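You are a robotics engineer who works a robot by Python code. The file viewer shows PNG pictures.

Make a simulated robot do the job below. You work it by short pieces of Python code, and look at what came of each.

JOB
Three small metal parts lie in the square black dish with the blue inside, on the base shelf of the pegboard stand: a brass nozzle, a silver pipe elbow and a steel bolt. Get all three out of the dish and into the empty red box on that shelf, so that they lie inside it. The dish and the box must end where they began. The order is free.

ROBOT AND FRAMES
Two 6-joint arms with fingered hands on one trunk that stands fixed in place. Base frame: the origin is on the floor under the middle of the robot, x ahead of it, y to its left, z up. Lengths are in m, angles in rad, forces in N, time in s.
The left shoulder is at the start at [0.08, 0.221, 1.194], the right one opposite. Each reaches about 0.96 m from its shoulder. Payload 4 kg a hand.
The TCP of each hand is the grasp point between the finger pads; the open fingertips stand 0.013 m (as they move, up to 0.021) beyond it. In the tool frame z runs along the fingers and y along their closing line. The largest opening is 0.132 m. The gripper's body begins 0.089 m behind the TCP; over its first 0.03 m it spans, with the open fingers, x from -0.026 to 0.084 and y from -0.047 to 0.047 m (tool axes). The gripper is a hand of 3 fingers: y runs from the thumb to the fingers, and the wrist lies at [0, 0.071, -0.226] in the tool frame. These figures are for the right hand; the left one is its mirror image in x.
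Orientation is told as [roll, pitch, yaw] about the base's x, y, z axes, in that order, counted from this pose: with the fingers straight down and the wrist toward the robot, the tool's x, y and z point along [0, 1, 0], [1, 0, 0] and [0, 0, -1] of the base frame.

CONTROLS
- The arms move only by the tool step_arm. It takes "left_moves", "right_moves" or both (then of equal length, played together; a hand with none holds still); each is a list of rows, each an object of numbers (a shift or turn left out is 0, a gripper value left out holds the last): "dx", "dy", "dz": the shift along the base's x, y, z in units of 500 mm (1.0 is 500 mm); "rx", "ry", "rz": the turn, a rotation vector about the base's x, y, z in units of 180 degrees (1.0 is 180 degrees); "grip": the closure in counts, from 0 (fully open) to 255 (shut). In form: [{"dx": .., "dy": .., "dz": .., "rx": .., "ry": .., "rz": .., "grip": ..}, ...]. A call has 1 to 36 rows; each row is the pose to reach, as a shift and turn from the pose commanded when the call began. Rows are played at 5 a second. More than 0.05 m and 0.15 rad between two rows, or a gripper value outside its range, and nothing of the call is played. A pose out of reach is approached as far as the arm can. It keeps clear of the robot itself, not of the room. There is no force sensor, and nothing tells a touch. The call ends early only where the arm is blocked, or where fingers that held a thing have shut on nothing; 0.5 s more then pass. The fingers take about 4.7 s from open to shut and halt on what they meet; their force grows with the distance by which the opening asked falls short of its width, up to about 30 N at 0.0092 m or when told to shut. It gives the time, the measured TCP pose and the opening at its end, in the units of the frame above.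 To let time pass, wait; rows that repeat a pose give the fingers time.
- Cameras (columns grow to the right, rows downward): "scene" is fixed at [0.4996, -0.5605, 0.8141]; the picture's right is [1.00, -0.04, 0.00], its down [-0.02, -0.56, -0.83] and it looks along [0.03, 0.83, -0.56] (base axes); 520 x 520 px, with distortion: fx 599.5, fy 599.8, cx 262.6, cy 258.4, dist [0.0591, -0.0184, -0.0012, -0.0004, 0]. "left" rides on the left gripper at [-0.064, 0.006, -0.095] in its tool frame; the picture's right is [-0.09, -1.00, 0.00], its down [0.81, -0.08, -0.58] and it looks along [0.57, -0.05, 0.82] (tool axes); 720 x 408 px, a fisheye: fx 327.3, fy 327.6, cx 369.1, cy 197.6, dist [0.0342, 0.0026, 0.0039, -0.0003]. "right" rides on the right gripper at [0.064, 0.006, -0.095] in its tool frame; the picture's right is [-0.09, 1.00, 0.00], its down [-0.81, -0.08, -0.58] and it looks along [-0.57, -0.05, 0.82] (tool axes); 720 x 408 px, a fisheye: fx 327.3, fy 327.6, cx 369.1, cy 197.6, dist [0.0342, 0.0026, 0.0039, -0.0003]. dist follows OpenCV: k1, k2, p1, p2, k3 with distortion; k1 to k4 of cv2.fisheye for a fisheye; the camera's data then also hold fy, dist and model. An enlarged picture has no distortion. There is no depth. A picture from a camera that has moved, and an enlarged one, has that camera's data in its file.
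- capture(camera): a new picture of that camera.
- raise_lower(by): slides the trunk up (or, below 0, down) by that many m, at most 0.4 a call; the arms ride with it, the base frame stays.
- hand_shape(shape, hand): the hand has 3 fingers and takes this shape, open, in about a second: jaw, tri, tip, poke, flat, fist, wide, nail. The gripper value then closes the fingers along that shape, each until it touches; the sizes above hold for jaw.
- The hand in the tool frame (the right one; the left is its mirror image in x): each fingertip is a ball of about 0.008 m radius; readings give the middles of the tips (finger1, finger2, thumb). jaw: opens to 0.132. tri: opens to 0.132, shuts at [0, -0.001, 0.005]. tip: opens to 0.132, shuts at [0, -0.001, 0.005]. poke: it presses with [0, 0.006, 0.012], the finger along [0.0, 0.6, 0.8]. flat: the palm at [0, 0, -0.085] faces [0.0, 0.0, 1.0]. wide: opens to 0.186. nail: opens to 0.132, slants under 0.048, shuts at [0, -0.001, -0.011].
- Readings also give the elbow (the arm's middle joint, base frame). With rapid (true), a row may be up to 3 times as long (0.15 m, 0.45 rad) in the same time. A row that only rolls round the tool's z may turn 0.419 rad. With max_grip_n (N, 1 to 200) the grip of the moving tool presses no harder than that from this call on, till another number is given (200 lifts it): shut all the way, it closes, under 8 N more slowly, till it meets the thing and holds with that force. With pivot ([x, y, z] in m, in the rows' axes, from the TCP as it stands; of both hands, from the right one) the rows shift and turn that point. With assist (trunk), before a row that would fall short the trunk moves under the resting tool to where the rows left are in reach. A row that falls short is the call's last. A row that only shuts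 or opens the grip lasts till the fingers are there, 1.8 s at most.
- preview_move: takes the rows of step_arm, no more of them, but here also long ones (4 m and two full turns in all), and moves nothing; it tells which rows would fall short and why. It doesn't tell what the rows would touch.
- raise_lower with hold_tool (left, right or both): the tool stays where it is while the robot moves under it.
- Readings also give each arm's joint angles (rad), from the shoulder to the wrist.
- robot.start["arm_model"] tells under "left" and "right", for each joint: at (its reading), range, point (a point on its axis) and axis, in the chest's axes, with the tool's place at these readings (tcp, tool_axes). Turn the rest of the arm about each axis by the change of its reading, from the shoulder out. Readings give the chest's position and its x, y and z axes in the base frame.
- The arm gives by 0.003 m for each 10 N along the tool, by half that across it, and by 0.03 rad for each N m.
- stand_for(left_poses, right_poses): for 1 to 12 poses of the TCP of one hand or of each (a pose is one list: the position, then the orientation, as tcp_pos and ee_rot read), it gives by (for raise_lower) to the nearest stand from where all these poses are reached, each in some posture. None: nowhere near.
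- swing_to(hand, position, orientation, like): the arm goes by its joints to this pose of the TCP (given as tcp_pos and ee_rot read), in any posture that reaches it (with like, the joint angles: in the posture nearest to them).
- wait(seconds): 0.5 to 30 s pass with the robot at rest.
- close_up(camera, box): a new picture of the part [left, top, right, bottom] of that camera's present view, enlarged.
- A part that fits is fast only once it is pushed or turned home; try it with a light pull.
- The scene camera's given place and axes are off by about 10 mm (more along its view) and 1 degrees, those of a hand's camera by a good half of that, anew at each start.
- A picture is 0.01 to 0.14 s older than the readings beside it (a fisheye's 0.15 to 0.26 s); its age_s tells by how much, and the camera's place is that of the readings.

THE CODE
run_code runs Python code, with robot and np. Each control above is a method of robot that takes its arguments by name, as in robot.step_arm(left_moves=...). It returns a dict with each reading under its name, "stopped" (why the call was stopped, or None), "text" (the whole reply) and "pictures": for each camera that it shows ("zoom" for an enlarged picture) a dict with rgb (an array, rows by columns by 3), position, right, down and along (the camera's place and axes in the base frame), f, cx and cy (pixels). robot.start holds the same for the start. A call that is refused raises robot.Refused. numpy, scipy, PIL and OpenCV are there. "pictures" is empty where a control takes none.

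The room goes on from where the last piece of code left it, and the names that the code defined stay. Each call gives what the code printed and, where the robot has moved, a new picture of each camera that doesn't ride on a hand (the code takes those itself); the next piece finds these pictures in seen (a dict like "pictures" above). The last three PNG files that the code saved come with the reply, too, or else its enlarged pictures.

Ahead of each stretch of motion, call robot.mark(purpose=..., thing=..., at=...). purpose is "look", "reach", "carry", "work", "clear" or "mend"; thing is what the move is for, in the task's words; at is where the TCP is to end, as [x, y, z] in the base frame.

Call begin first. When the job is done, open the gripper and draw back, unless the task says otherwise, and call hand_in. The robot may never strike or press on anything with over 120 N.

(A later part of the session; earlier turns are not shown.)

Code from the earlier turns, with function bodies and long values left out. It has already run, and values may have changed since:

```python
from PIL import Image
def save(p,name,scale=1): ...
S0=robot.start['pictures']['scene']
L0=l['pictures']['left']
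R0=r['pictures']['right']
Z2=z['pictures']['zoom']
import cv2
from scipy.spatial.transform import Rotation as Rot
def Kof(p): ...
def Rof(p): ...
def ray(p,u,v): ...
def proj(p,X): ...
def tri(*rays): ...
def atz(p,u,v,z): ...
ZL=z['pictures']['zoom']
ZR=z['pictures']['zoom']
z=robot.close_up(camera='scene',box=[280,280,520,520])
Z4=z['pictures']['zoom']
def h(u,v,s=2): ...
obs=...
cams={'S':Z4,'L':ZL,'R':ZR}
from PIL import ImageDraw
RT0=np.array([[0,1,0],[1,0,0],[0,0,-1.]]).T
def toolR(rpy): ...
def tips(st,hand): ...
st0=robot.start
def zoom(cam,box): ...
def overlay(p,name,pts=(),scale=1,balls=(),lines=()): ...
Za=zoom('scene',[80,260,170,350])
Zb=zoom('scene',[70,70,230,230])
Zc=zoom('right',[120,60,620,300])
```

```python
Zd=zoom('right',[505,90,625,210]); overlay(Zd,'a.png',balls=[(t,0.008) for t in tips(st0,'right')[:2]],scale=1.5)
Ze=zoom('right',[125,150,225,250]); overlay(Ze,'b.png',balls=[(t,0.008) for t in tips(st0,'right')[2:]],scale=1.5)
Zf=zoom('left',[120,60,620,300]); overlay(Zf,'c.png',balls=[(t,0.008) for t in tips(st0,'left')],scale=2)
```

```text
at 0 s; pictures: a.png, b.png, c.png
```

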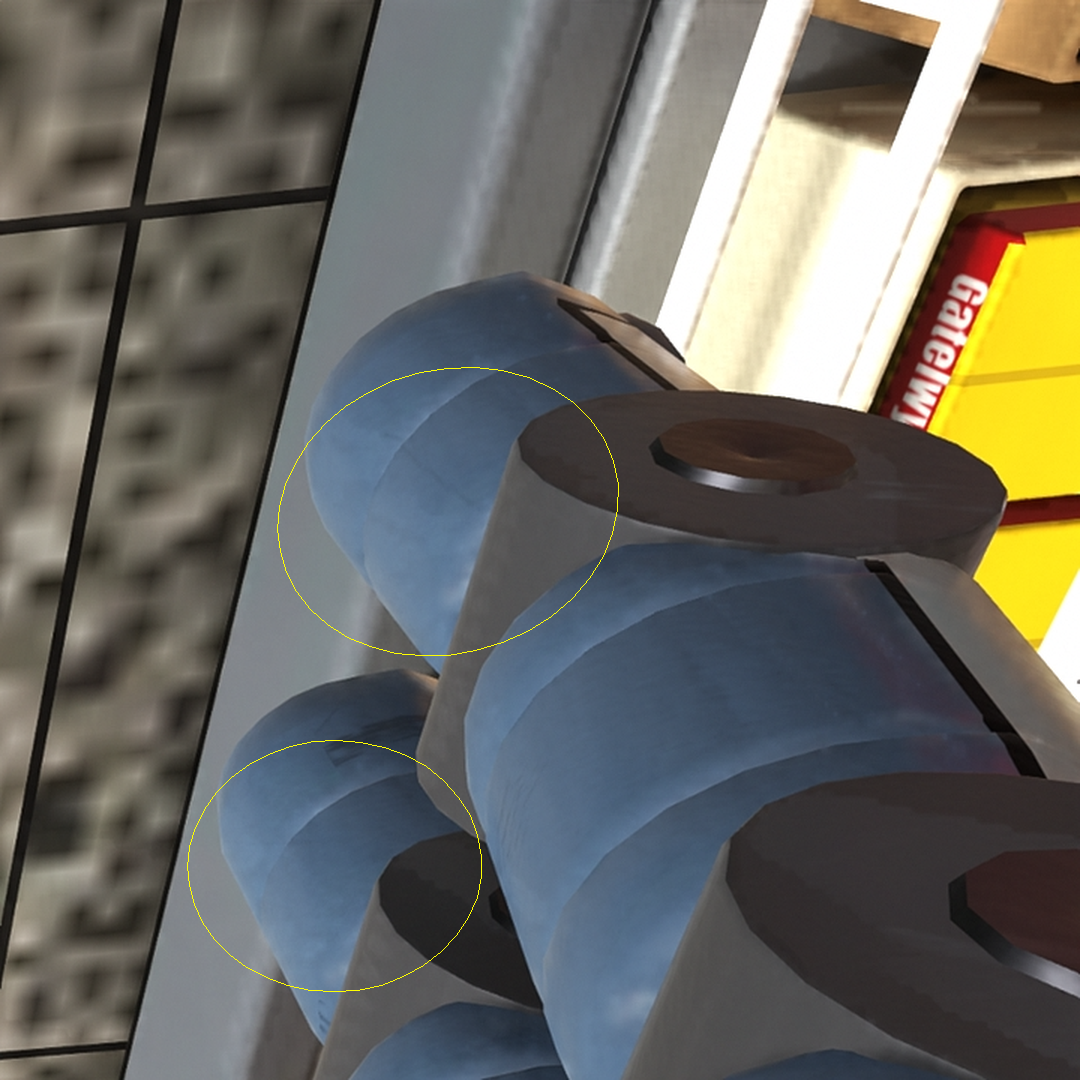

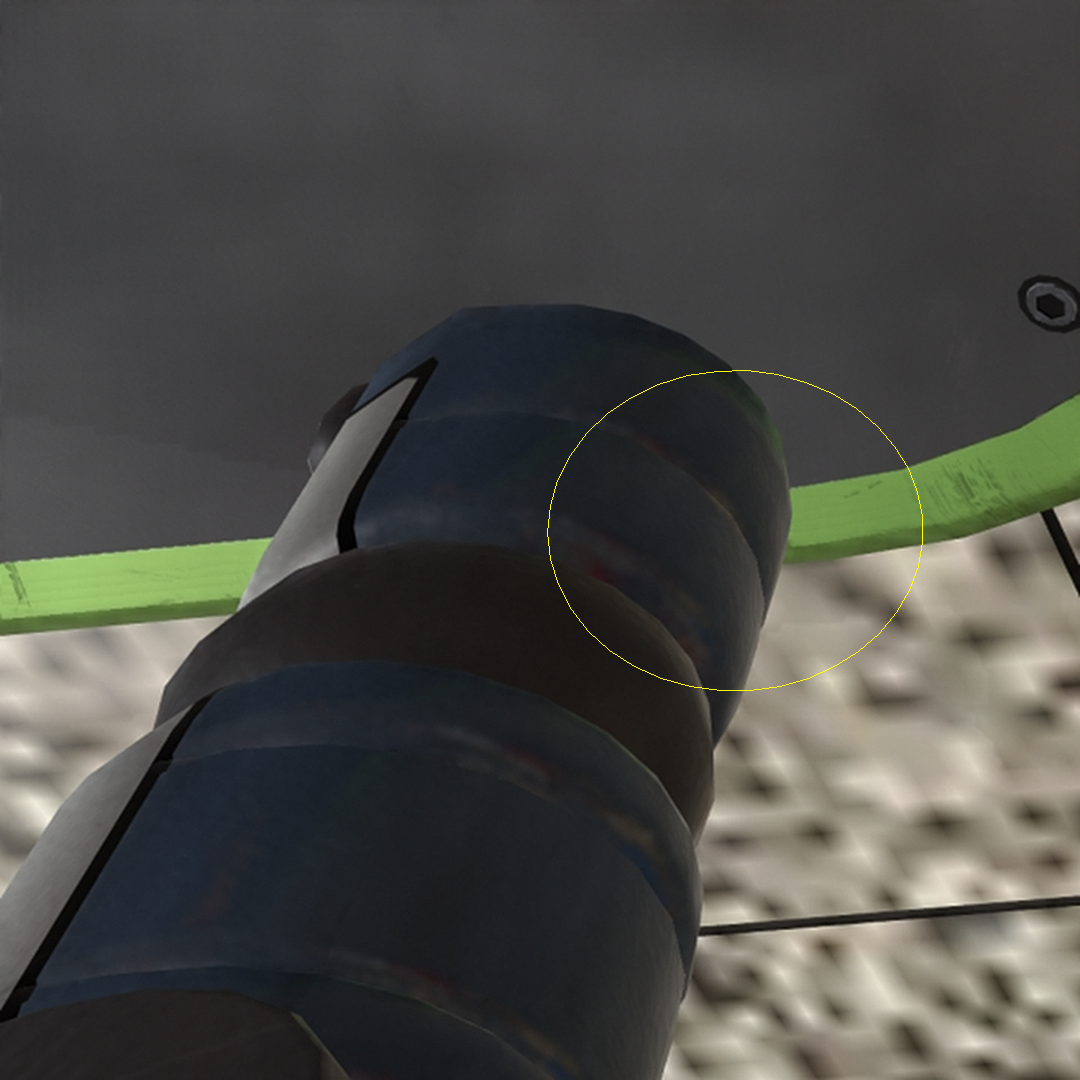

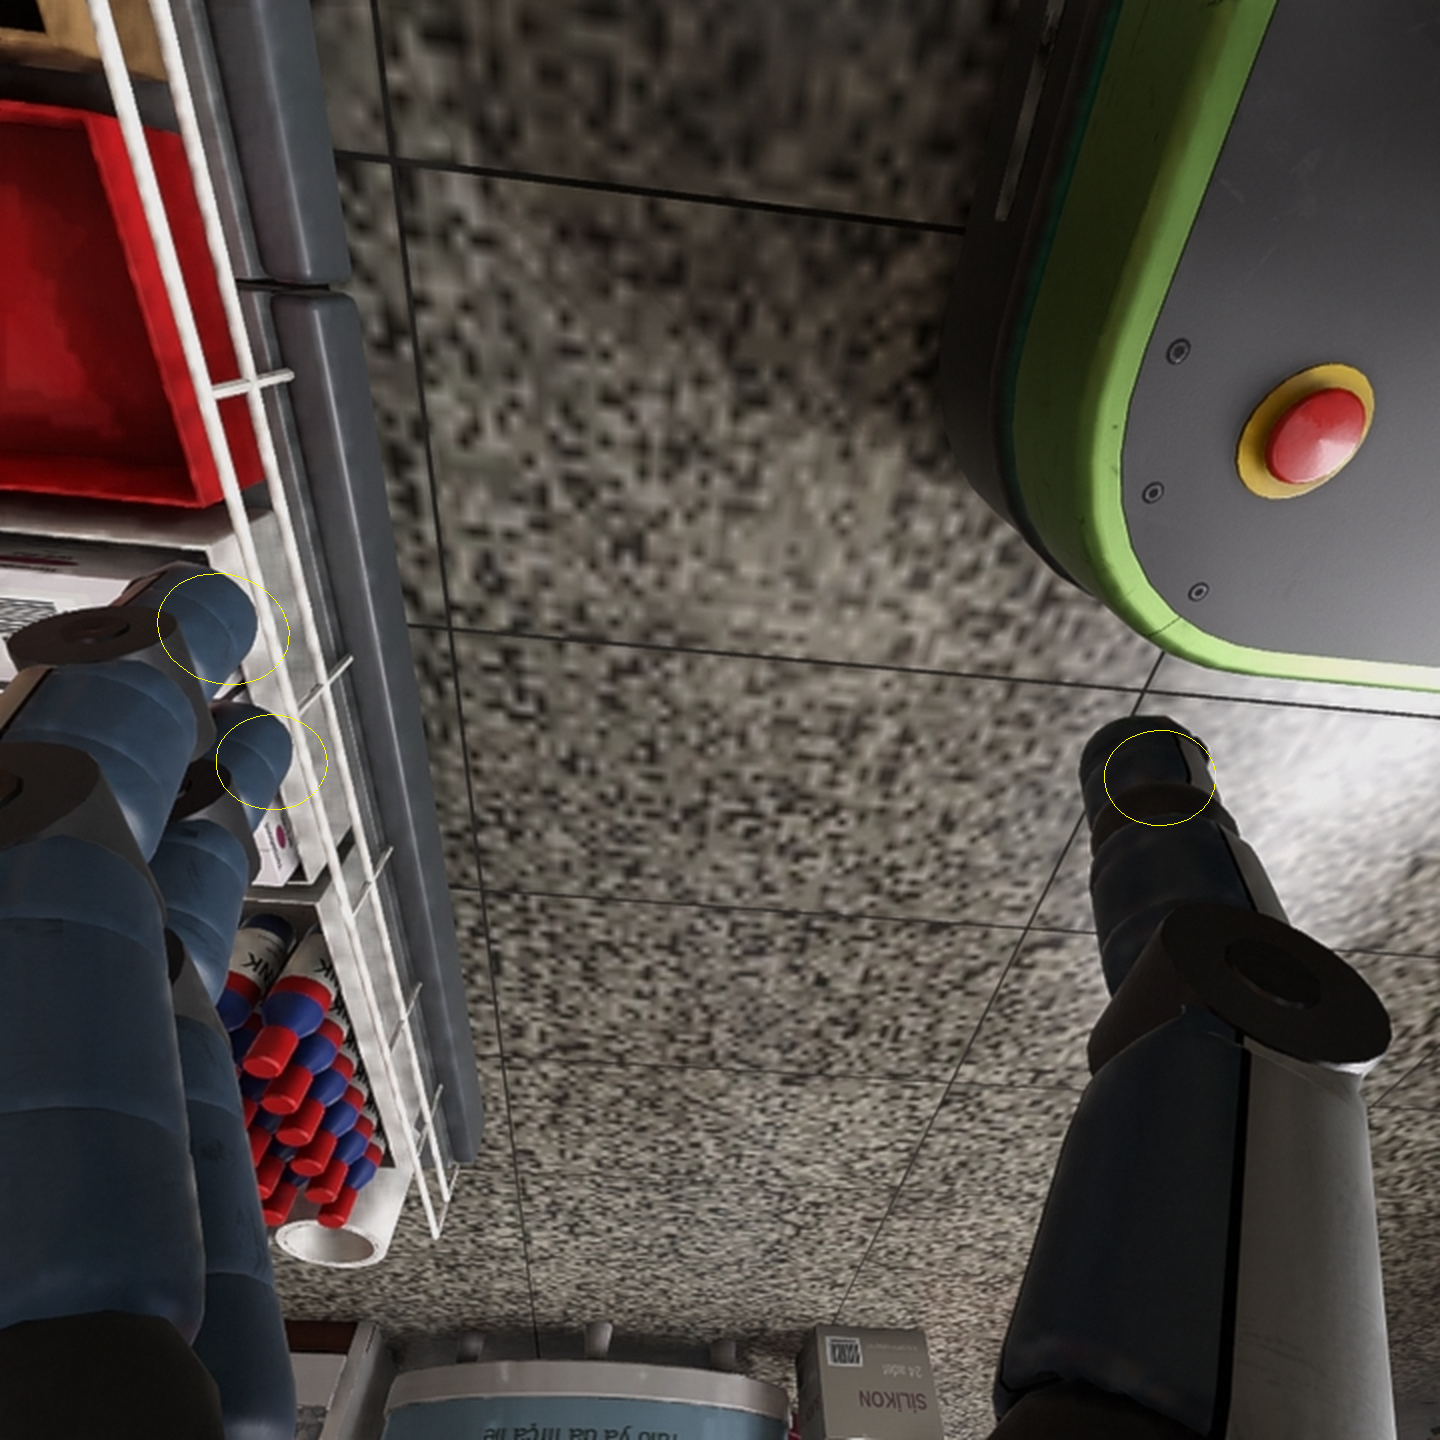

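```python
for nm,p,pts in [('Zc',Zc,[(1084,516),(1028,834),(993,1026),(423,884),(501,1059)]),('ZR',ZR,[(320,695),(201,1353)]),('Zf',Zf,[(394,161),(451,629),(484,890),(503,1057),(1145,690),(1029,929),(950,1083)]),('ZL',ZL,[(1230,937)])]:
    for q in pts: print(nm,q,atz(p,*h(*q),0))
Zg=zoom('scene',[60,240,340,520]); save(Zg,'a.png',2)
Zh=zoom('scene',[170,80,370,280]); save(Zh,'b.png',2)
```

```text
Zc (1084, 516) [ 0.5785 -0.219   0.    ]
Zc (1028, 834) [ 0.5837 -0.5204  0.    ]
Zc (993, 1026) [ 0.5875 -0.8208  0.    ]
Zc (423, 884) [-0.0197 -0.5312  0.    ]
Zc (501, 1059) [-0.0196 -0.8329  0.    ]
ZR (320, 695) [0.5751 0.0831 0.    ]
ZR (201, 1353) [ 0.5789 -0.2191  0.    ]
Zf (394, 161) [0.5827 0.0685 0.    ]
Zf (451, 629) [0.5837 0.3681 0.    ]
Zf (484, 890) [0.5834 0.6682 0.    ]
Zf (503, 1057) [0.5858 0.9703 0.    ]
Zf (1145, 690) [-0.0168  0.3698  0.    ]
Zf (1029, 929) [-0.0181  0.673   0.    ]
Zf (950, 1083) [-0.0136  0.9752  0.    ]
ZL (1230, 937) [0.5825 0.0679 0.    ]
at 0 s; pictures: a.png, b.png
```

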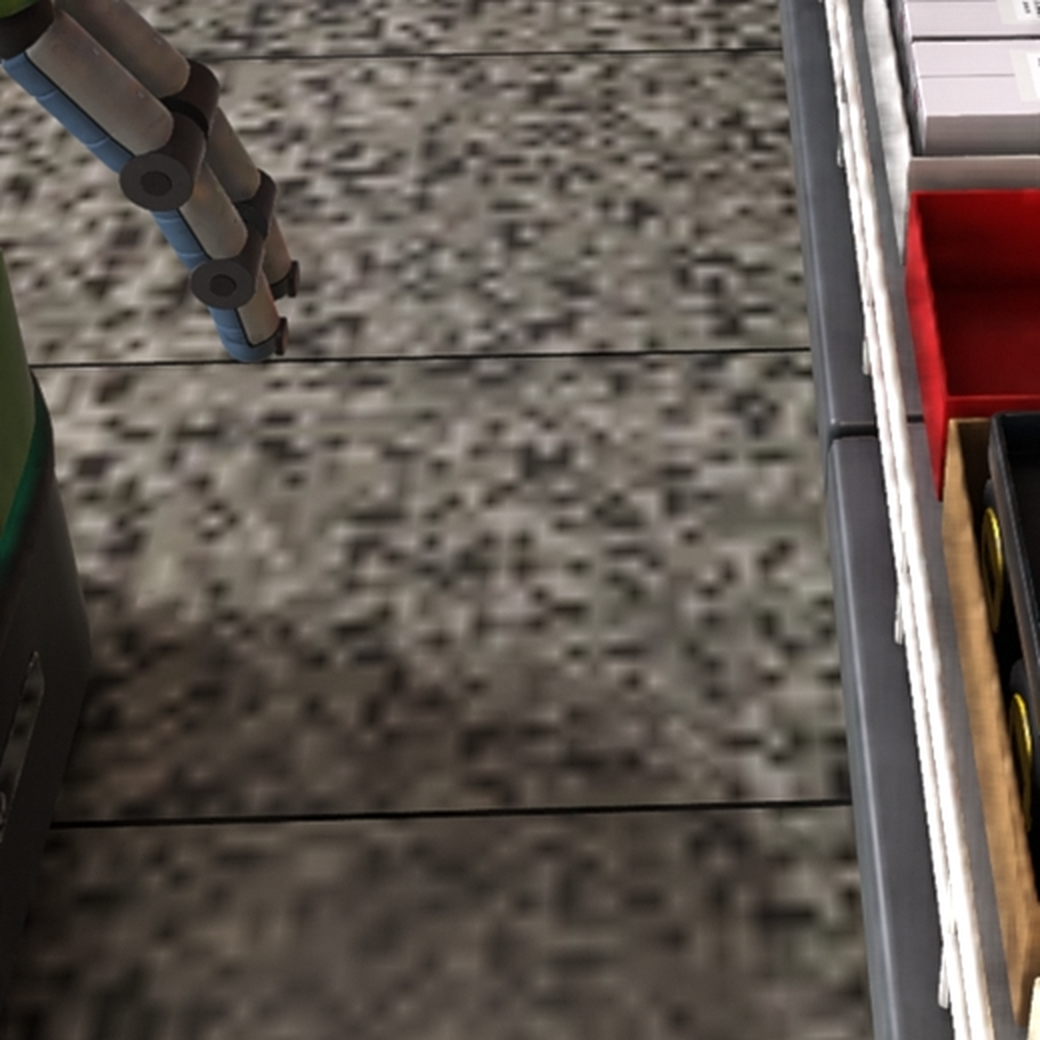

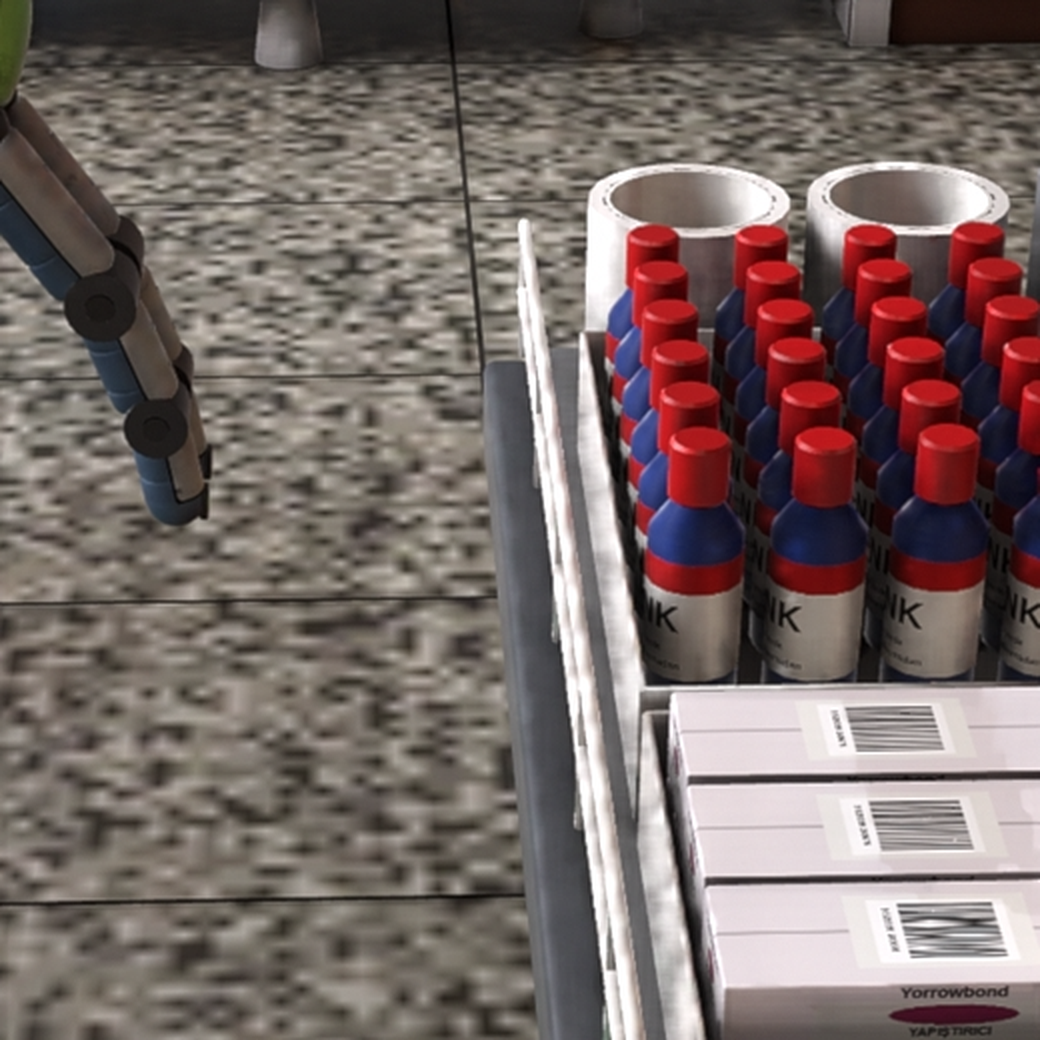

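```python
from scipy.optimize import least_squares
def corr(p,c):
    q=dict(p); R=Rof(p); U,_,Vt=np.linalg.svd(R); R=U@Vt
    q['position']=np.array(p['position'])+R@c[:3]; R2=R@Rot.from_rotvec(c[3:]).as_matrix()
    q['right'],q['down'],q['along']=R2.T; return q
def ang(p,uv,X):
    o,d=ray(p,*uv); a=np.array(X)-o; a/=np.linalg.norm(a); return np.cross(d,a)
floor=[('R',Zc,(1084,516),0,-1),('R',Zc,(1028,834),0,-2),('R',Zc,(993,1026),0,-3),('R',Zc,(423,884),-1,-2),('R',Zc,(501,1059),-1,-3),('R',ZR,(320,695),0,0),('R',ZR,(201,1353),0,-1),
('L',Zf,(394,161),0,0),('L',Zf,(451,629),0,1),('L',Zf,(484,890),0,2),('L',Zf,(503,1057),0,3),('L',Zf,(1145,690),-1,1),('L',Zf,(1029,929),-1,2),('L',ZL,(1230,937),0,0),('S',Zh,(467,201),0,5),('S',Zh,(454,62),0,6)]
flines=[(Zg,(60,824),0),(Zg,(845,802),0),(Zg,(40,366),1),(Zg,(805,349),1),(Zg,(220,59),2),(Zg,(775,48),2),(Zh,(5,904),2),(Zh,(520,897),2),(Zh,(5,604),3),(Zh,(495,597),3),(Zh,(5,379),4),(Zh,(480,374),4)]
TR=tips(st0,'right');TL=tips(st0,'left')
known=[('S',Za,h(556,790),TR[1],0.002),('S',Zb,h(867,683),TL[0],0.002),('S',Zb,h(129,662),TL[2],0.002),
('R',Zd,h(480,425,1.5),TR[0],0.012),('R',Zd,h(370,797,1.5),TR[1],0.012),('R',Ze,h(570,500,1.5),TR[2],0.015),
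('L',Zf,h(190,620),TL[0],0.012),('L',Zf,h(237,750),TL[1],0.012),('L',Zf,h(1145,772),TL[2],0.015)]
names=list(obs)
X0=np.array([tri(*[ray(cams[c],*h(*uv)) for c,uv in obs[k].items()])[0] for k in names])
def unpack(x): return {'S':x[:6],'L':x[6:12],'R':x[12:18]},x[18:21],x[21:].reshape(-1,3)
def res(x):
    C,g,X=unpack(x); r=[]
    r+=list(C['S']/np.array([.007,.007,.012,.012,.012,.012]))
    for c in 'LR': r+=list(C[c]/np.array([.004,.004,.007,.007,.007,.007]))
    Rg=Rot.from_euler('z',g[2]).as_matrix(); O=np.array([g[0],g[1],0])
    for c,p,uv,i,j in floor: r+=list(ang(corr(p,C[c]),h(*uv),O+Rg@[.6*i,.3*j,0])/0.0012)
    for p,uv,j in flines:
        q=corr(p,C['S']);P=Rg.T@(atz(q,*h(*uv),0)-O); r+=list(ang(q,h(*uv),O+Rg@[P[0],.3*j,0])/0.0007)
    for c,p,uv,T,s in known: r+=list(ang(corr(p,C[c]),uv,T)/s)
    for k,Xk in zip(names,X):
        for c,uv in obs[k].items(): r+=list(ang(corr(cams[c],C[c]),h(*uv),Xk)/(0.0015 if c=='S' else 0.003))
    for a in (0,8):
        r+=list((X[a:a+4,2]-X[a:a+4,2].mean())/0.001)
    return np.array(r)
sol=least_squares(res,np.r_[np.zeros(18),.58,.075,0,X0.ravel()],x_scale=0.01)
C,g,X=unpack(sol.x); print(C,g,sol.cost,np.abs(sol.fun).max())
cov=np.linalg.inv(sol.jac.T@sol.jac); sd=np.sqrt(np.diag(cov)); print(sd[:21])
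for k,Xk,s in zip(names,X,sd[21:].reshape(-1,3)): print(k,Xk,s)
PT=dict(zip(names,X))
```

```text
{'S': array([ 0.0045,  0.0026,  0.0002,  0.006 ,  0.0041, -0.0033]), 'L': array([ 0.0039,  0.0022,  0.0019,  0.0016,  0.0008, -0.0046]), 'R': array([ 0.0035,  0.0028,  0.0081, -0.0018, -0.0039,  0.0127])} [0.5797 0.0707 0.0016] 16.062354449660212 1.8081177517479232
[0.0022 0.0012 0.0023 0.0009 0.0028 0.0022 0.0011 0.0009 0.0008 0.0016
 0.0028 0.0026 0.0011 0.0009 0.0008 0.0015 0.0027 0.0026 0.0011 0.0012
 0.003 ]
red+y-x [0.6047 0.2141 0.225 ] [0.0015 0.0017 0.0015]
red+y+x [0.7786 0.2149 0.2249] [0.002  0.0022 0.0015]
red-y+x [0.7787 0.0811 0.2248] [0.0018 0.002  0.0014]
red-y-x [0.6058 0.0817 0.2252] [0.0013 0.0015 0.0014]
dish+y-x [0.6167 0.0342 0.2613] [0.0013 0.0014 0.0015]
dish+y+x [0.754  0.034  0.2601] [0.0018 0.002  0.0018]
dish-y+x [ 0.7543 -0.1019  0.2614] [0.0019 0.0019 0.0019]
dish-y-x [ 0.6168 -0.1025  0.2614] [0.0015 0.0015 0.0017]
cart+y-x [0.6054 0.0645 0.2303] [0.0013 0.0014 0.0013]
cart+y+x [0.7742 0.0649 0.2299] [0.0018 0.002  0.0014]
cart-y+x [ 0.775  -0.1477  0.23  ] [0.0019 0.0019 0.0014]
cart-y-x [ 0.6064 -0.148   0.2303] [0.0014 0.0015 0.0013]
bolttip [ 0.6556 -0.0741  0.2574] [0.0016 0.0016 0.0018]
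at 0 s; pictures: none, as the robot has not moved
```

```python
CC={'scene':C['S'],'left':C['L'],'right':C['R']}
def cz(cam,box): return corr(zoom(cam,box),CC[cam])
Zr2=cz('right',[655,0,720,60]); save(Zr2,'a.png',1.5)
Zl2=cz('left',[20,0,120,60]); save(Zl2,'b.png',1.5)
Zs2=cz('scene',[365,340,452,427]); save(Zs2,'c.png',2)
Z2c=corr(Z2,C['S']);Z4c=corr(Z4,C['S']);ZLc=corr(ZL,C['L']);ZRc=corr(ZR,C['R']);S0c=corr(S0,C['S'])
```

```text
at 0 s; pictures: a.png, b.png, c.png
```

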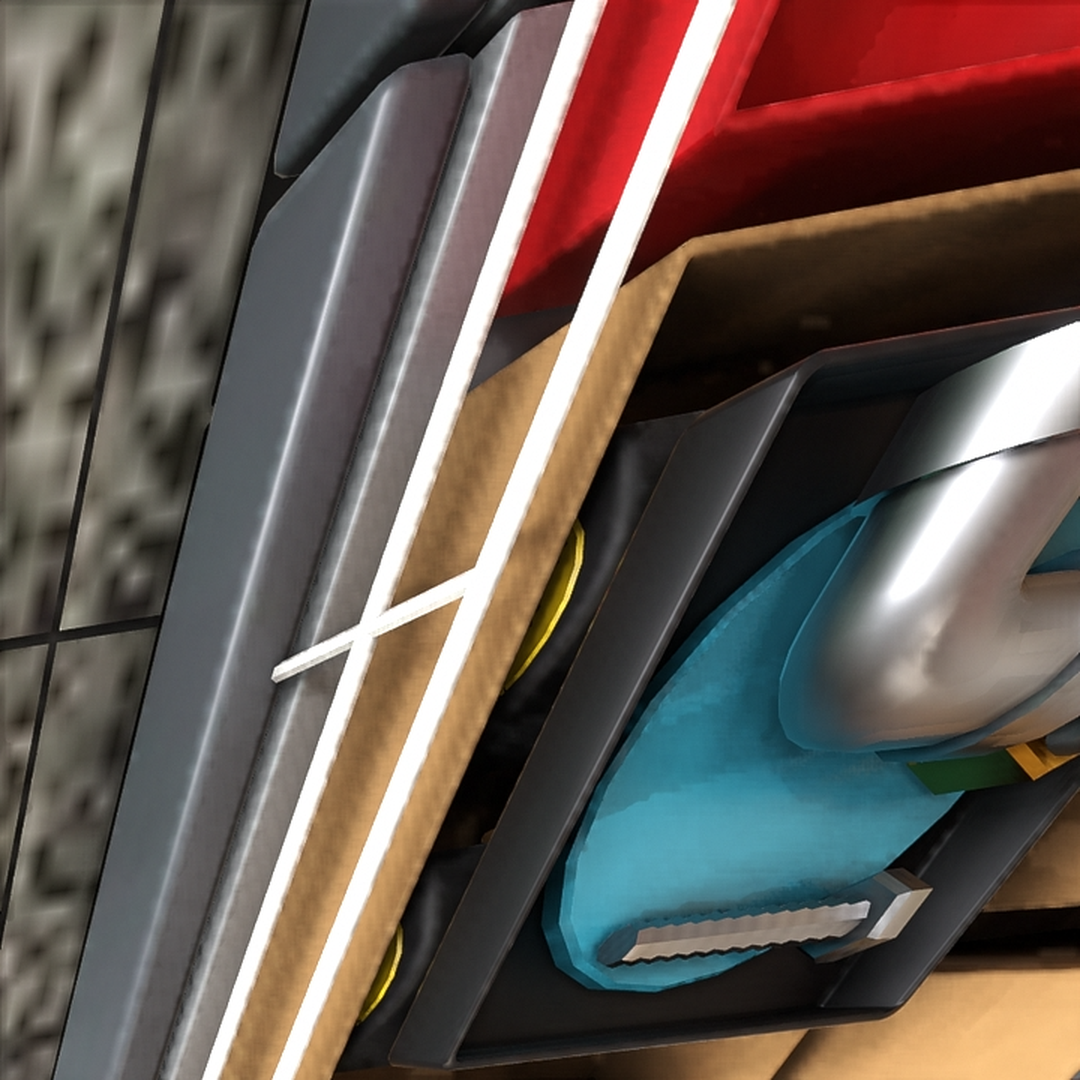

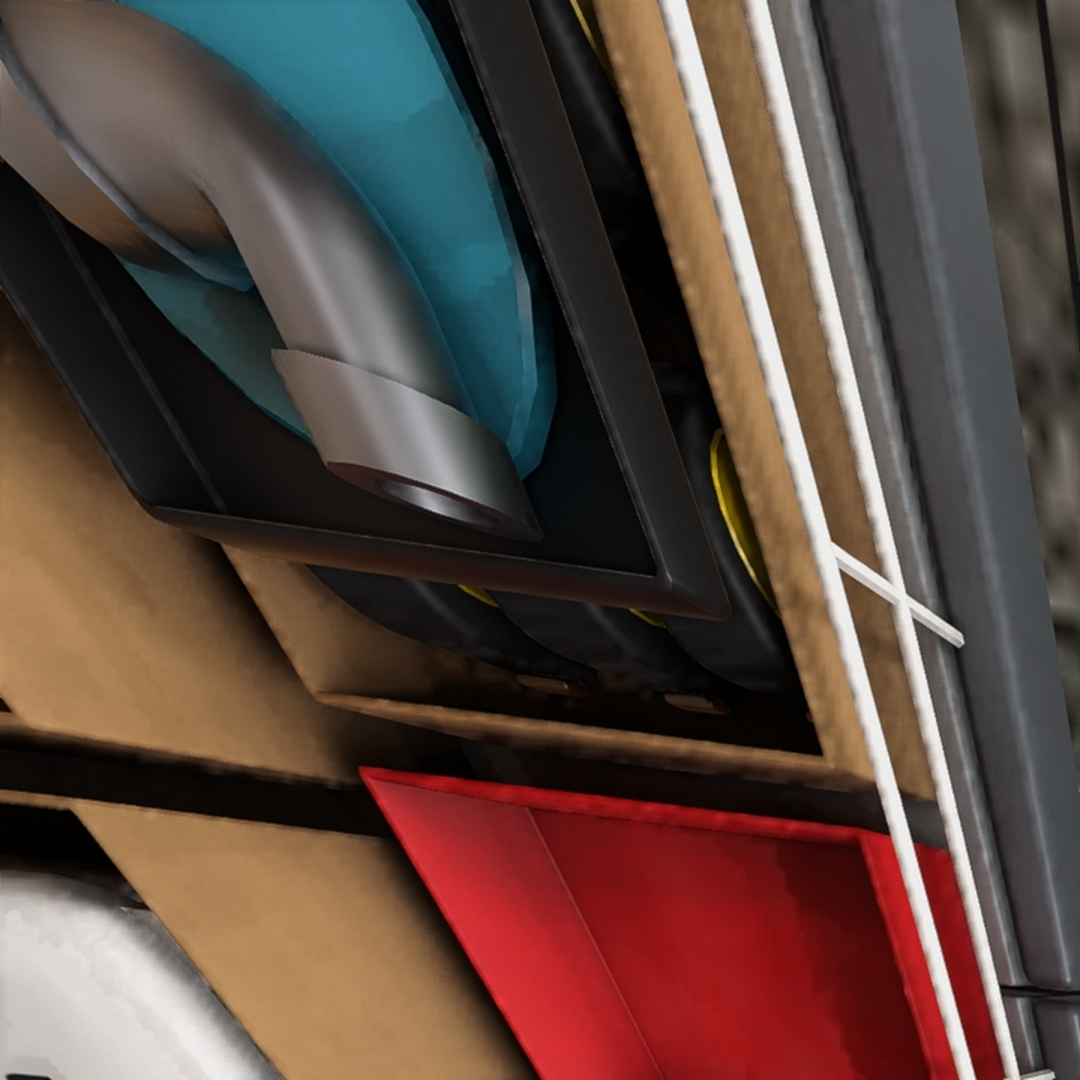

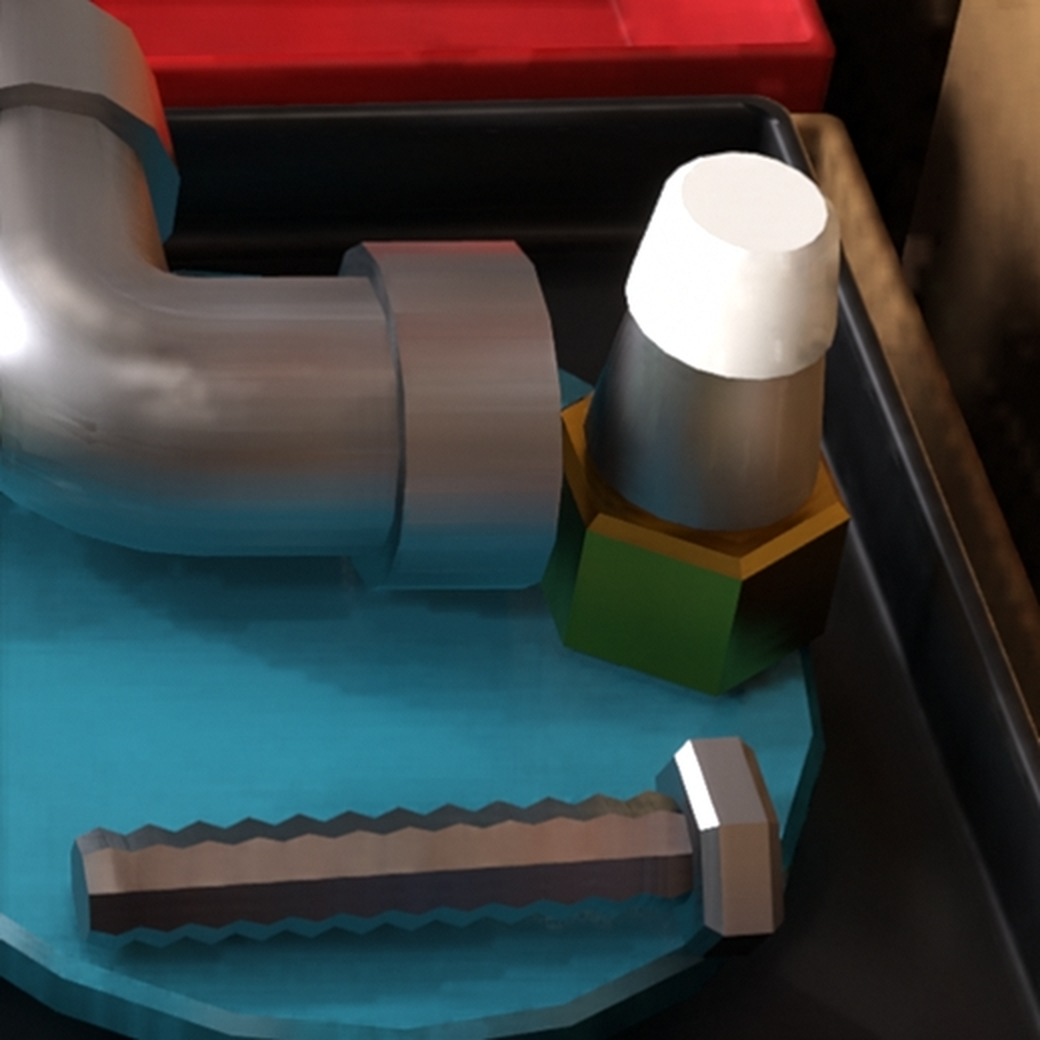

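```python
def T2(a,ua,sa,b,ub,sb):
    X,e=tri(ray(a,*h(*ua,sa)),ray(b,*h(*ub,sb))); return X,round(e[0],4)
print('hex bottom near',T2(Zs2,(720,694),2,Zr2,(936,793),1.5))
print('hex top near',T2(Zs2,(741,579),2,Zr2,(1033,779),1.5))
print('hex top left',T2(Zs2,(587,531),2,Zr2,(1006,749),1.5))
print('head top',T2(Zs2,(768,823),2,Zr2,(932,888),1.5),T2(Zs2,(720,825),2,Zr2,(912,890),1.5),T2(Zs2,(692,739),2,Zr2,(888,870),1.5),T2(Zs2,(738,738),2,Zr2,(908,868),1.5))
print('head side',T2(Zs2,(772,933),2,Zr2,(893,937),1.5))
print('tip',T2(Zs2,(80,885),2,Zr2,(617,947),1.5))
print('red floor corner',T2(Z4c,(553,146),2,ZLc,(738,1212),2))
print('dish outer bottom',T2(Z4c,(275,714),2,ZRc,(690,1160),2))
print('dish in floor',T2(Z2c,(1023,893),2,Zr2,(822,1005),1.5))
for z in (0.250,0.252,0.254):
    P=np.array([atz(Z2c,*h(*q),z) for q in [(103,520),(103,605),(137,692),(210,765),(315,830),(430,866),(545,874),(665,862),(850,665),(130,445)]])
    Q=np.array([atz(Zr2,*h(*q,1.5),z) for q in [(568,935),(592,975),(650,985),(575,870),(600,805),(690,650),(790,550)]])
    Lq=np.array([atz(Zl2,*h(*q,1.5),z) for q in [(528,385),(518,280),(485,160),(410,10),(240,385),(170,320)]])
    for A in(P,Q,Lq):
        s_=np.linalg.lstsq(np.c_[2*A[:,:2],np.ones(len(A))],(A[:,:2]**2).sum(1),rcond=None)[0]; print(z,s_[:2],np.sqrt(s_[2]+s_[0]**2+s_[1]**2))
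```

```text
hex bottom near (array([ 0.7278, -0.0463,  0.2523]), np.float64(0.0001))
hex top near (array([ 0.7272, -0.0465,  0.2695]), np.float64(0.0001))
hex top left (array([ 0.7131, -0.0395,  0.2698]), np.float64(0.0001))
head top (array([ 0.7257, -0.0706,  0.2641]), np.float64(0.003)) (array([ 0.721 , -0.0705,  0.2637]), np.float64(0.003)) (array([ 0.7185, -0.0626,  0.2619]), np.float64(0.0014)) (array([ 0.7232, -0.0628,  0.2623]), np.float64(0.0013))
head side (array([ 0.7236, -0.0828,  0.2637]), np.float64(0.0045))
tip (array([ 0.6549, -0.0746,  0.2577]), np.float64(0.0003))
red floor corner (array([0.7762, 0.2106, 0.1762]), np.float64(0.0008))
dish outer bottom (array([ 0.6178, -0.1034,  0.2409]), np.float64(0.0001))
dish in floor (array([ 0.7455, -0.0975,  0.2525]), np.float64(0.0033))
0.25 [ 0.6856 -0.0335] 0.05371956177835003
0.25 [ 0.6883 -0.0319] 0.0564558957847338
0.25 [ 0.6853 -0.0331] 0.053044858678431686
0.252 [ 0.6849 -0.0354] 0.05352833814407657
0.252 [ 0.6858 -0.0321] 0.05605994222522503
0.252 [ 0.6834 -0.0322] 0.052706021837520184
0.254 [ 0.6843 -0.0373] 0.05333711450980214
0.254 [ 0.6833 -0.0322] 0.05566398866571668
0.254 [ 0.6814 -0.0314] 0.052367184996598544
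at 0 s; pictures: none, as the robot has not moved
```

```python
for q in [(741,579),(587,531),(850,517),(560,412)]: print('hex',atz(Zs2,*h(*q),0.2692))
o,d=ray(Zs2,*h(755,202)); 
for y in(-0.0305,): print('top',o+d*(y-o[1])/d[1])
def circ(c,ax,r,n=24):
    ax=np.array(ax,float);ax/=np.linalg.norm(ax); b=np.cross(ax,[0,0,1] if abs(ax[2])<.9 else [1,0,0]); b/=np.linalg.norm(b); e=np.cross(ax,b)
    return [np.array(c)+r*(np.cos(t)*b+np.sin(t)*e) for t in np.linspace(0,2*np.pi,n+1)]
zc=0.270
for q in [(600,430),(450,432),(265,225),(280,300),(600,305),(600,556),(450,331),(450,533),(140,225),(390,250)]: print('elb',q,atz(Z2c,*h(*q),zc))
for q in [(80,885),(680,847),(725,842),(400,812),(400,928),(720,738),(720,955)]: print('bolt',q,atz(Zs2,*h(*q),0.2575),atz(Zs2,*h(*q),0.2605))
print(T2(Z2c,(265,232),2,Zl2,(405,445),1.5))
```

```text
hex [ 0.7273 -0.0462  0.2692]
hex [ 0.7132 -0.039   0.2692]
hex [ 0.7409 -0.038   0.2692]
hex [ 0.7146 -0.022   0.2692]
top [ 0.727  -0.0305  0.3067]
elb (600, 430) [ 0.7046 -0.0226  0.27  ]
elb (450, 432) [ 0.6828 -0.0223  0.27  ]
elb (265, 225) [0.6638 0.022  0.27  ]
elb (280, 300) [0.6631 0.0057 0.27  ]
elb (600, 305) [0.7106 0.0031 0.27  ]
elb (600, 556) [ 0.6989 -0.0472  0.27  ]
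elb (450, 331) [ 0.6871 -0.0016  0.27  ]
elb (450, 533) [ 0.6786 -0.0421  0.27  ]
elb (140, 225) [0.6449 0.0226 0.27  ]
elb (390, 250) [0.6817 0.0159 0.27  ]
bolt (80, 885) [ 0.6552 -0.0741  0.2575] [ 0.6543 -0.0767  0.2605]
bolt (680, 847) [ 0.7164 -0.0711  0.2575] [ 0.7152 -0.0738  0.2605]
bolt (725, 842) [ 0.7211 -0.0706  0.2575] [ 0.7199 -0.0733  0.2605]
bolt (400, 812) [ 0.6893 -0.0657  0.2575] [ 0.6883 -0.0683  0.2605]
bolt (400, 928) [ 0.6859 -0.0806  0.2575] [ 0.6849 -0.0832  0.2605]
bolt (720, 738) [ 0.7242 -0.0569  0.2575] [ 0.723  -0.0596  0.2605]
bolt (720, 955) [ 0.7168 -0.0851  0.2575] [ 0.7156 -0.0877  0.2605]
(array([0.663 , 0.0188, 0.2714]), np.float64(0.0001))
at 0 s; pictures: none, as the robot has not moved
```

```python
NZ=np.array([0.7275,-0.0302])
hexa=lambda z:[np.array([NZ[0]+.0162*np.sin(a),NZ[1]-.0162*np.cos(a),z]) for a in np.linspace(0,2*np.pi,7)]
M=[hexa(.252),hexa(.2692),circ([*NZ,.271],[0,0,1],.0125),circ([*NZ,.293],[0,0,1],.0108),circ([*NZ,.3067],[0,0,1],.0075),
circ([.7115,-.0225,.270],[1,0,0],.0182),circ([.696,-.0225,.270],[1,0,0],.0182),circ([.68,-.0225,.270],[1,0,0],.015),
circ([.6635,.0115,.270],[0,1,0],.0182),circ([.6635,.027,.270],[0,1,0],.0182),circ([.6635,-.005,.270],[0,1,0],.015),
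circ([.6552,-.0741,.2575],[1,.02,0.04],.0057),circ([.716,-.073,.260],[1,.02,0.04],.0057),circ([.7235,-.073,.2605],[1,.02,0.04],.0105),
circ([.6855,-.034,.2515],[0,0,1],.054),[PT[k] for k in ['dish+y-x','dish+y+x','dish-y+x','dish-y-x','dish+y-x']]]
overlay(Z2c,'a.png',lines=M,scale=2);overlay(Zr2,'b.png',lines=M,scale=1.5);overlay(Zl2,'c.png',lines=M,scale=1.5)
for hd in ('right','left'):
  for yaw in (0,0.8,1.57,-0.8,-1.57):
    try:
        r_=robot.stand_for(**{hd+'_poses':[[0.69,-0.07,0.26,0,0,yaw],[0.72,0.147,0.19,0,0,yaw],[0.72,0.05,0.36,0,0,yaw]]}); print(hd,yaw,r_['text'])
    except Exception as e: print(hd,yaw,e)
```

```text
right 0 by: None
right 0.8 by: None
right 1.57 by: None
right -0.8 by: None
right -1.57 by: None
left 0 by: None
left 0.8 by: None
left 1.57 by: None
left -0.8 by: None
left -1.57 by: None
at 0 s; pictures: scene, a.png, b.png, c.png
```

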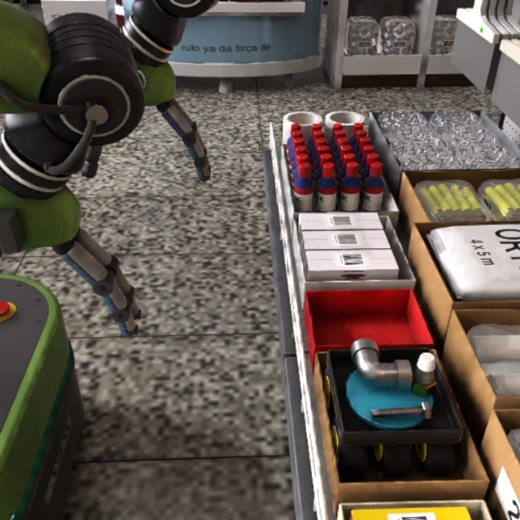

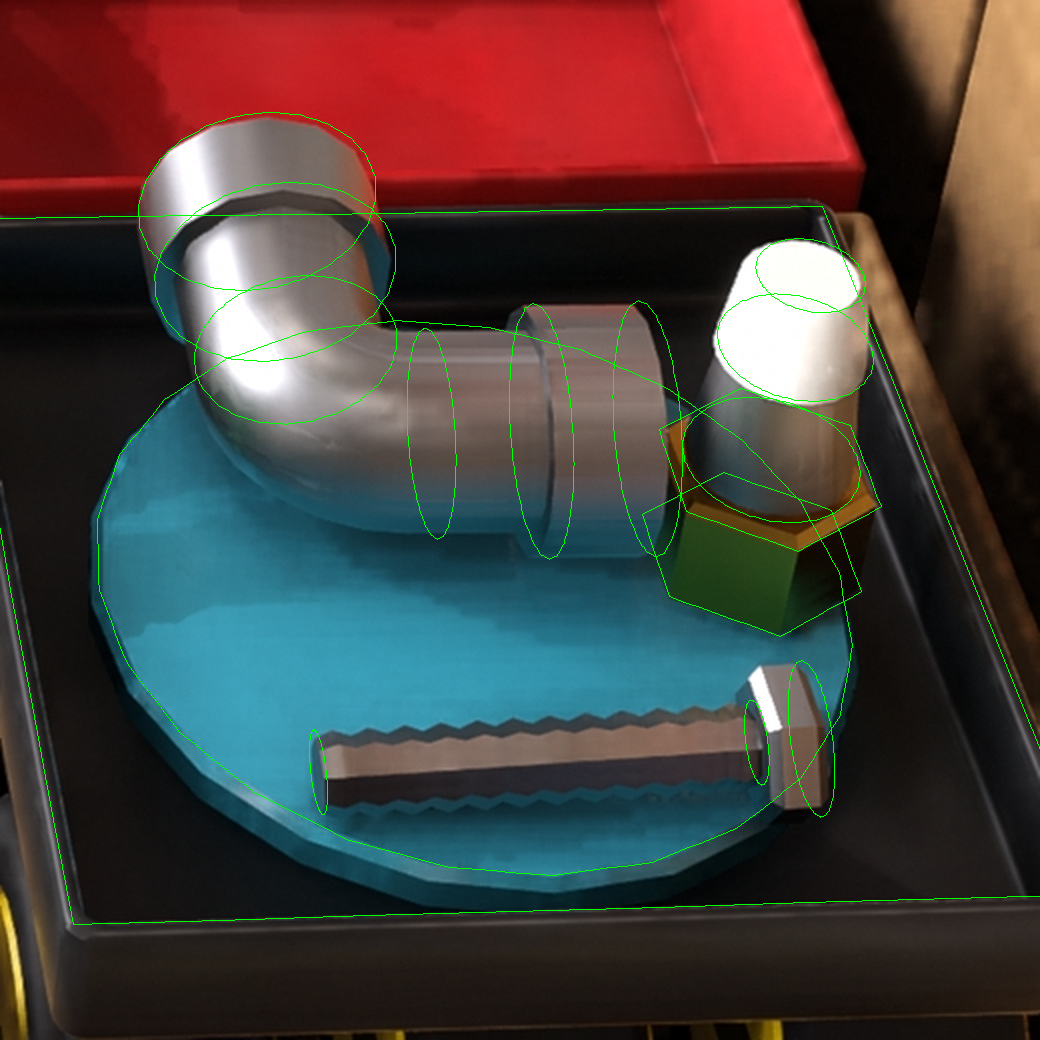

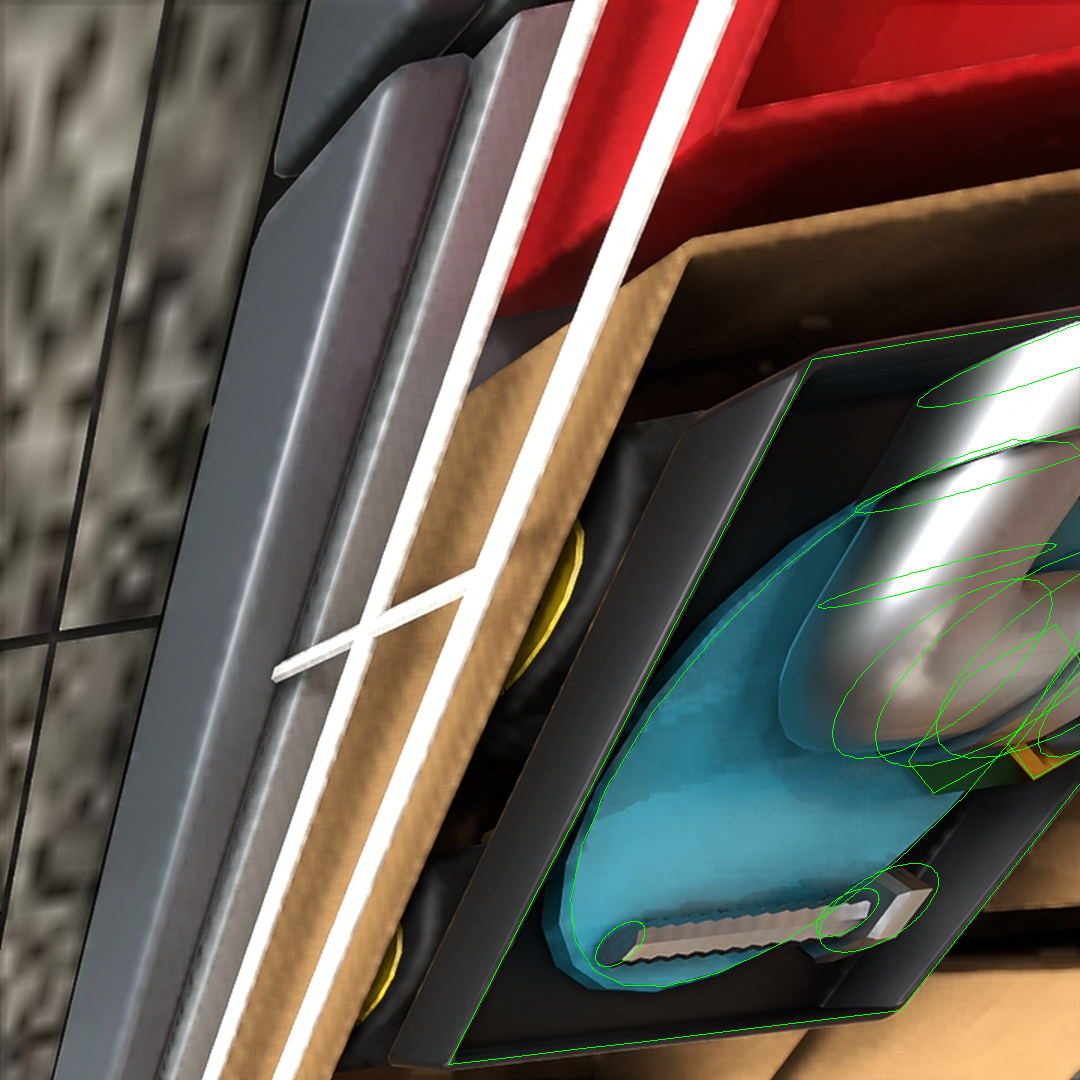

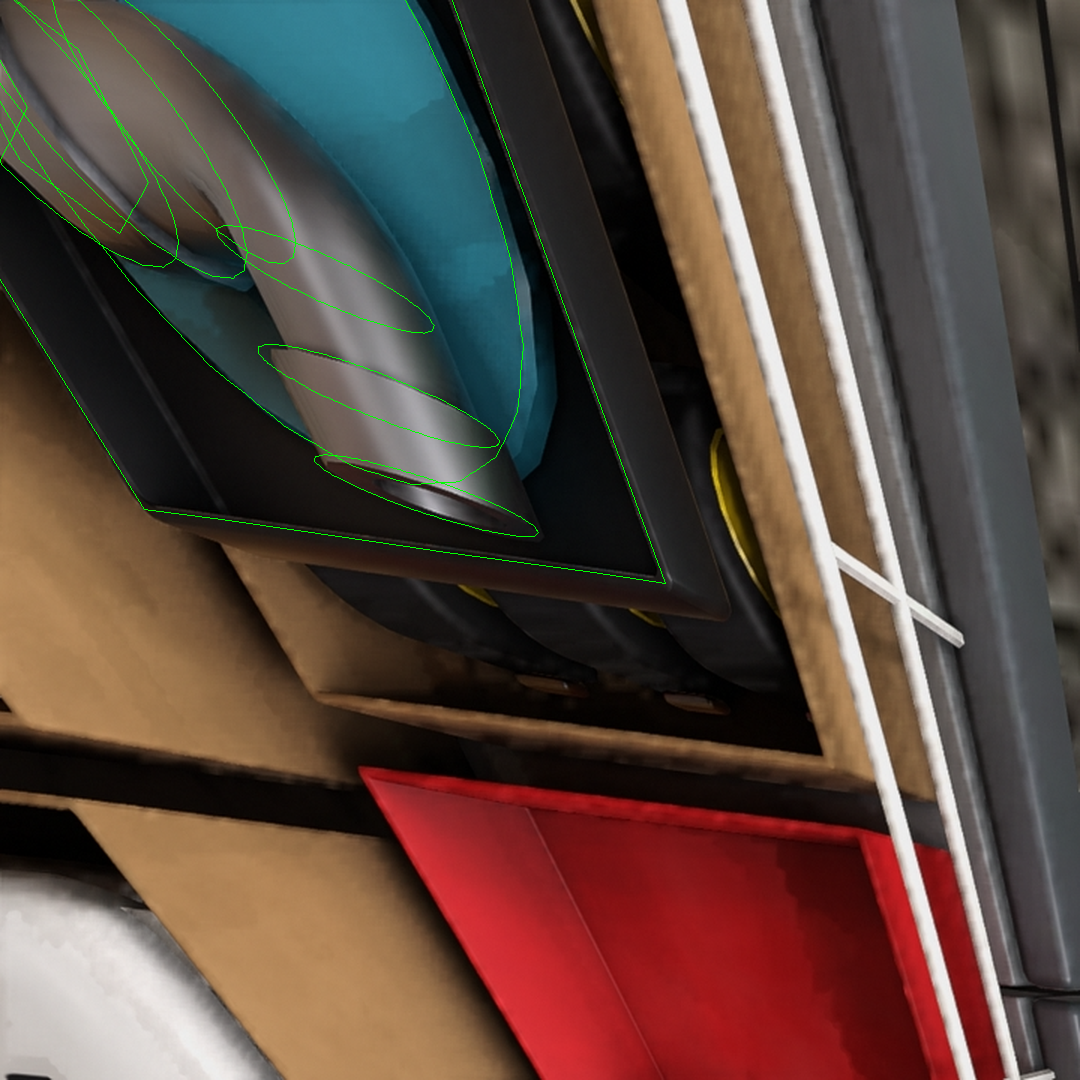

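```python
Zl3=cz('left',[0,200,110,408]); save(Zl3,'a.png',1.3)
Zr3=cz('right',[630,200,720,408]); save(Zr3,'b.png',1.3)
Zs3=cz('scene',[400,0,520,260]); save(Zs3,'c.png',2)
for p in (Zl3,Zr3,Zs3): print(p['f'],p['cx'],p['cy'])
AM=robot.start['arm_model']
def fk(hand,q,chest):
    m=AM[hand]; R=np.eye(3); t=np.zeros(3); pts=[]
    for i in range(7):
        a=np.array(m['axis'][i]);p=np.array(m['point'][i]); pts.append(R@p+t+chest)
        if np.linalg.norm(a)<.5: continue
        Ri=Rot.from_rotvec(a/np.linalg.norm(a)*(q[i]-m['at'][i])).as_matrix(); ti=p-Ri@p
        t=R@ti+t; R=R@Ri
    return R@np.array(m['tcp'])+t+chest,R@np.array(m['tool_axes']).T,np.array(pts)
IDX=[0,1,3,4,5,6]
def ik(hand,P,Rt,chest,q0):
    rg=np.array(AM[hand]['range'])[IDX]
    def full(x): q=np.zeros(7);q[IDX]=x;return q
    def f(x):
        p,R,_=fk(hand,full(x),chest); return np.r_[p-P,0.2*Rot.from_matrix(R@Rt.T).as_rotvec()]
    s=least_squares(f,np.clip(np.array(q0)[IDX],rg[:,0]+1e-3,rg[:,1]-1e-3),bounds=(rg[:,0],rg[:,1]),max_nfev=40)
    return full(s.x),np.linalg.norm(s.fun)
CH0=np.array(st0['chest position'])
for hd in('left','right'):
    p,R,pts=fk(hd,st0[hd+'_joint angles'],CH0); print(p,pts,np.linalg.norm(pts[3]-pts[1]),np.linalg.norm(pts[5]-pts[3]))
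```

```text
337.1 722.9 -3.1
337.1 -3.1 -3.1
1216.2 -8.4 516.5
[0.3831 0.1644 0.4696] [[0.081  0.2205 1.298 ]
 [0.0812 0.2205 1.1944]
 [0.0866 0.2198 1.082 ]
 [0.1366 0.2123 0.8216]
 [0.2313 0.198  0.7563]
 [0.4532 0.1645 0.6954]
 [0.4083 0.1644 0.6416]] 0.3769683939006029 0.34408298435681534
[ 0.3227 -0.1116  0.4457] [[ 0.081  -0.2211  1.298 ]
 [ 0.0812 -0.2211  1.1943]
 [ 0.0759 -0.2231  1.082 ]
 [ 0.0991 -0.2149  0.8179]
 [ 0.1853 -0.1846  0.7467]
 [ 0.3929 -0.1115  0.6714]
 [ 0.348  -0.1115  0.6177]] 0.3768811483743913 0.3441554291118448
at 0 s; pictures: a.png, b.png, c.png
```

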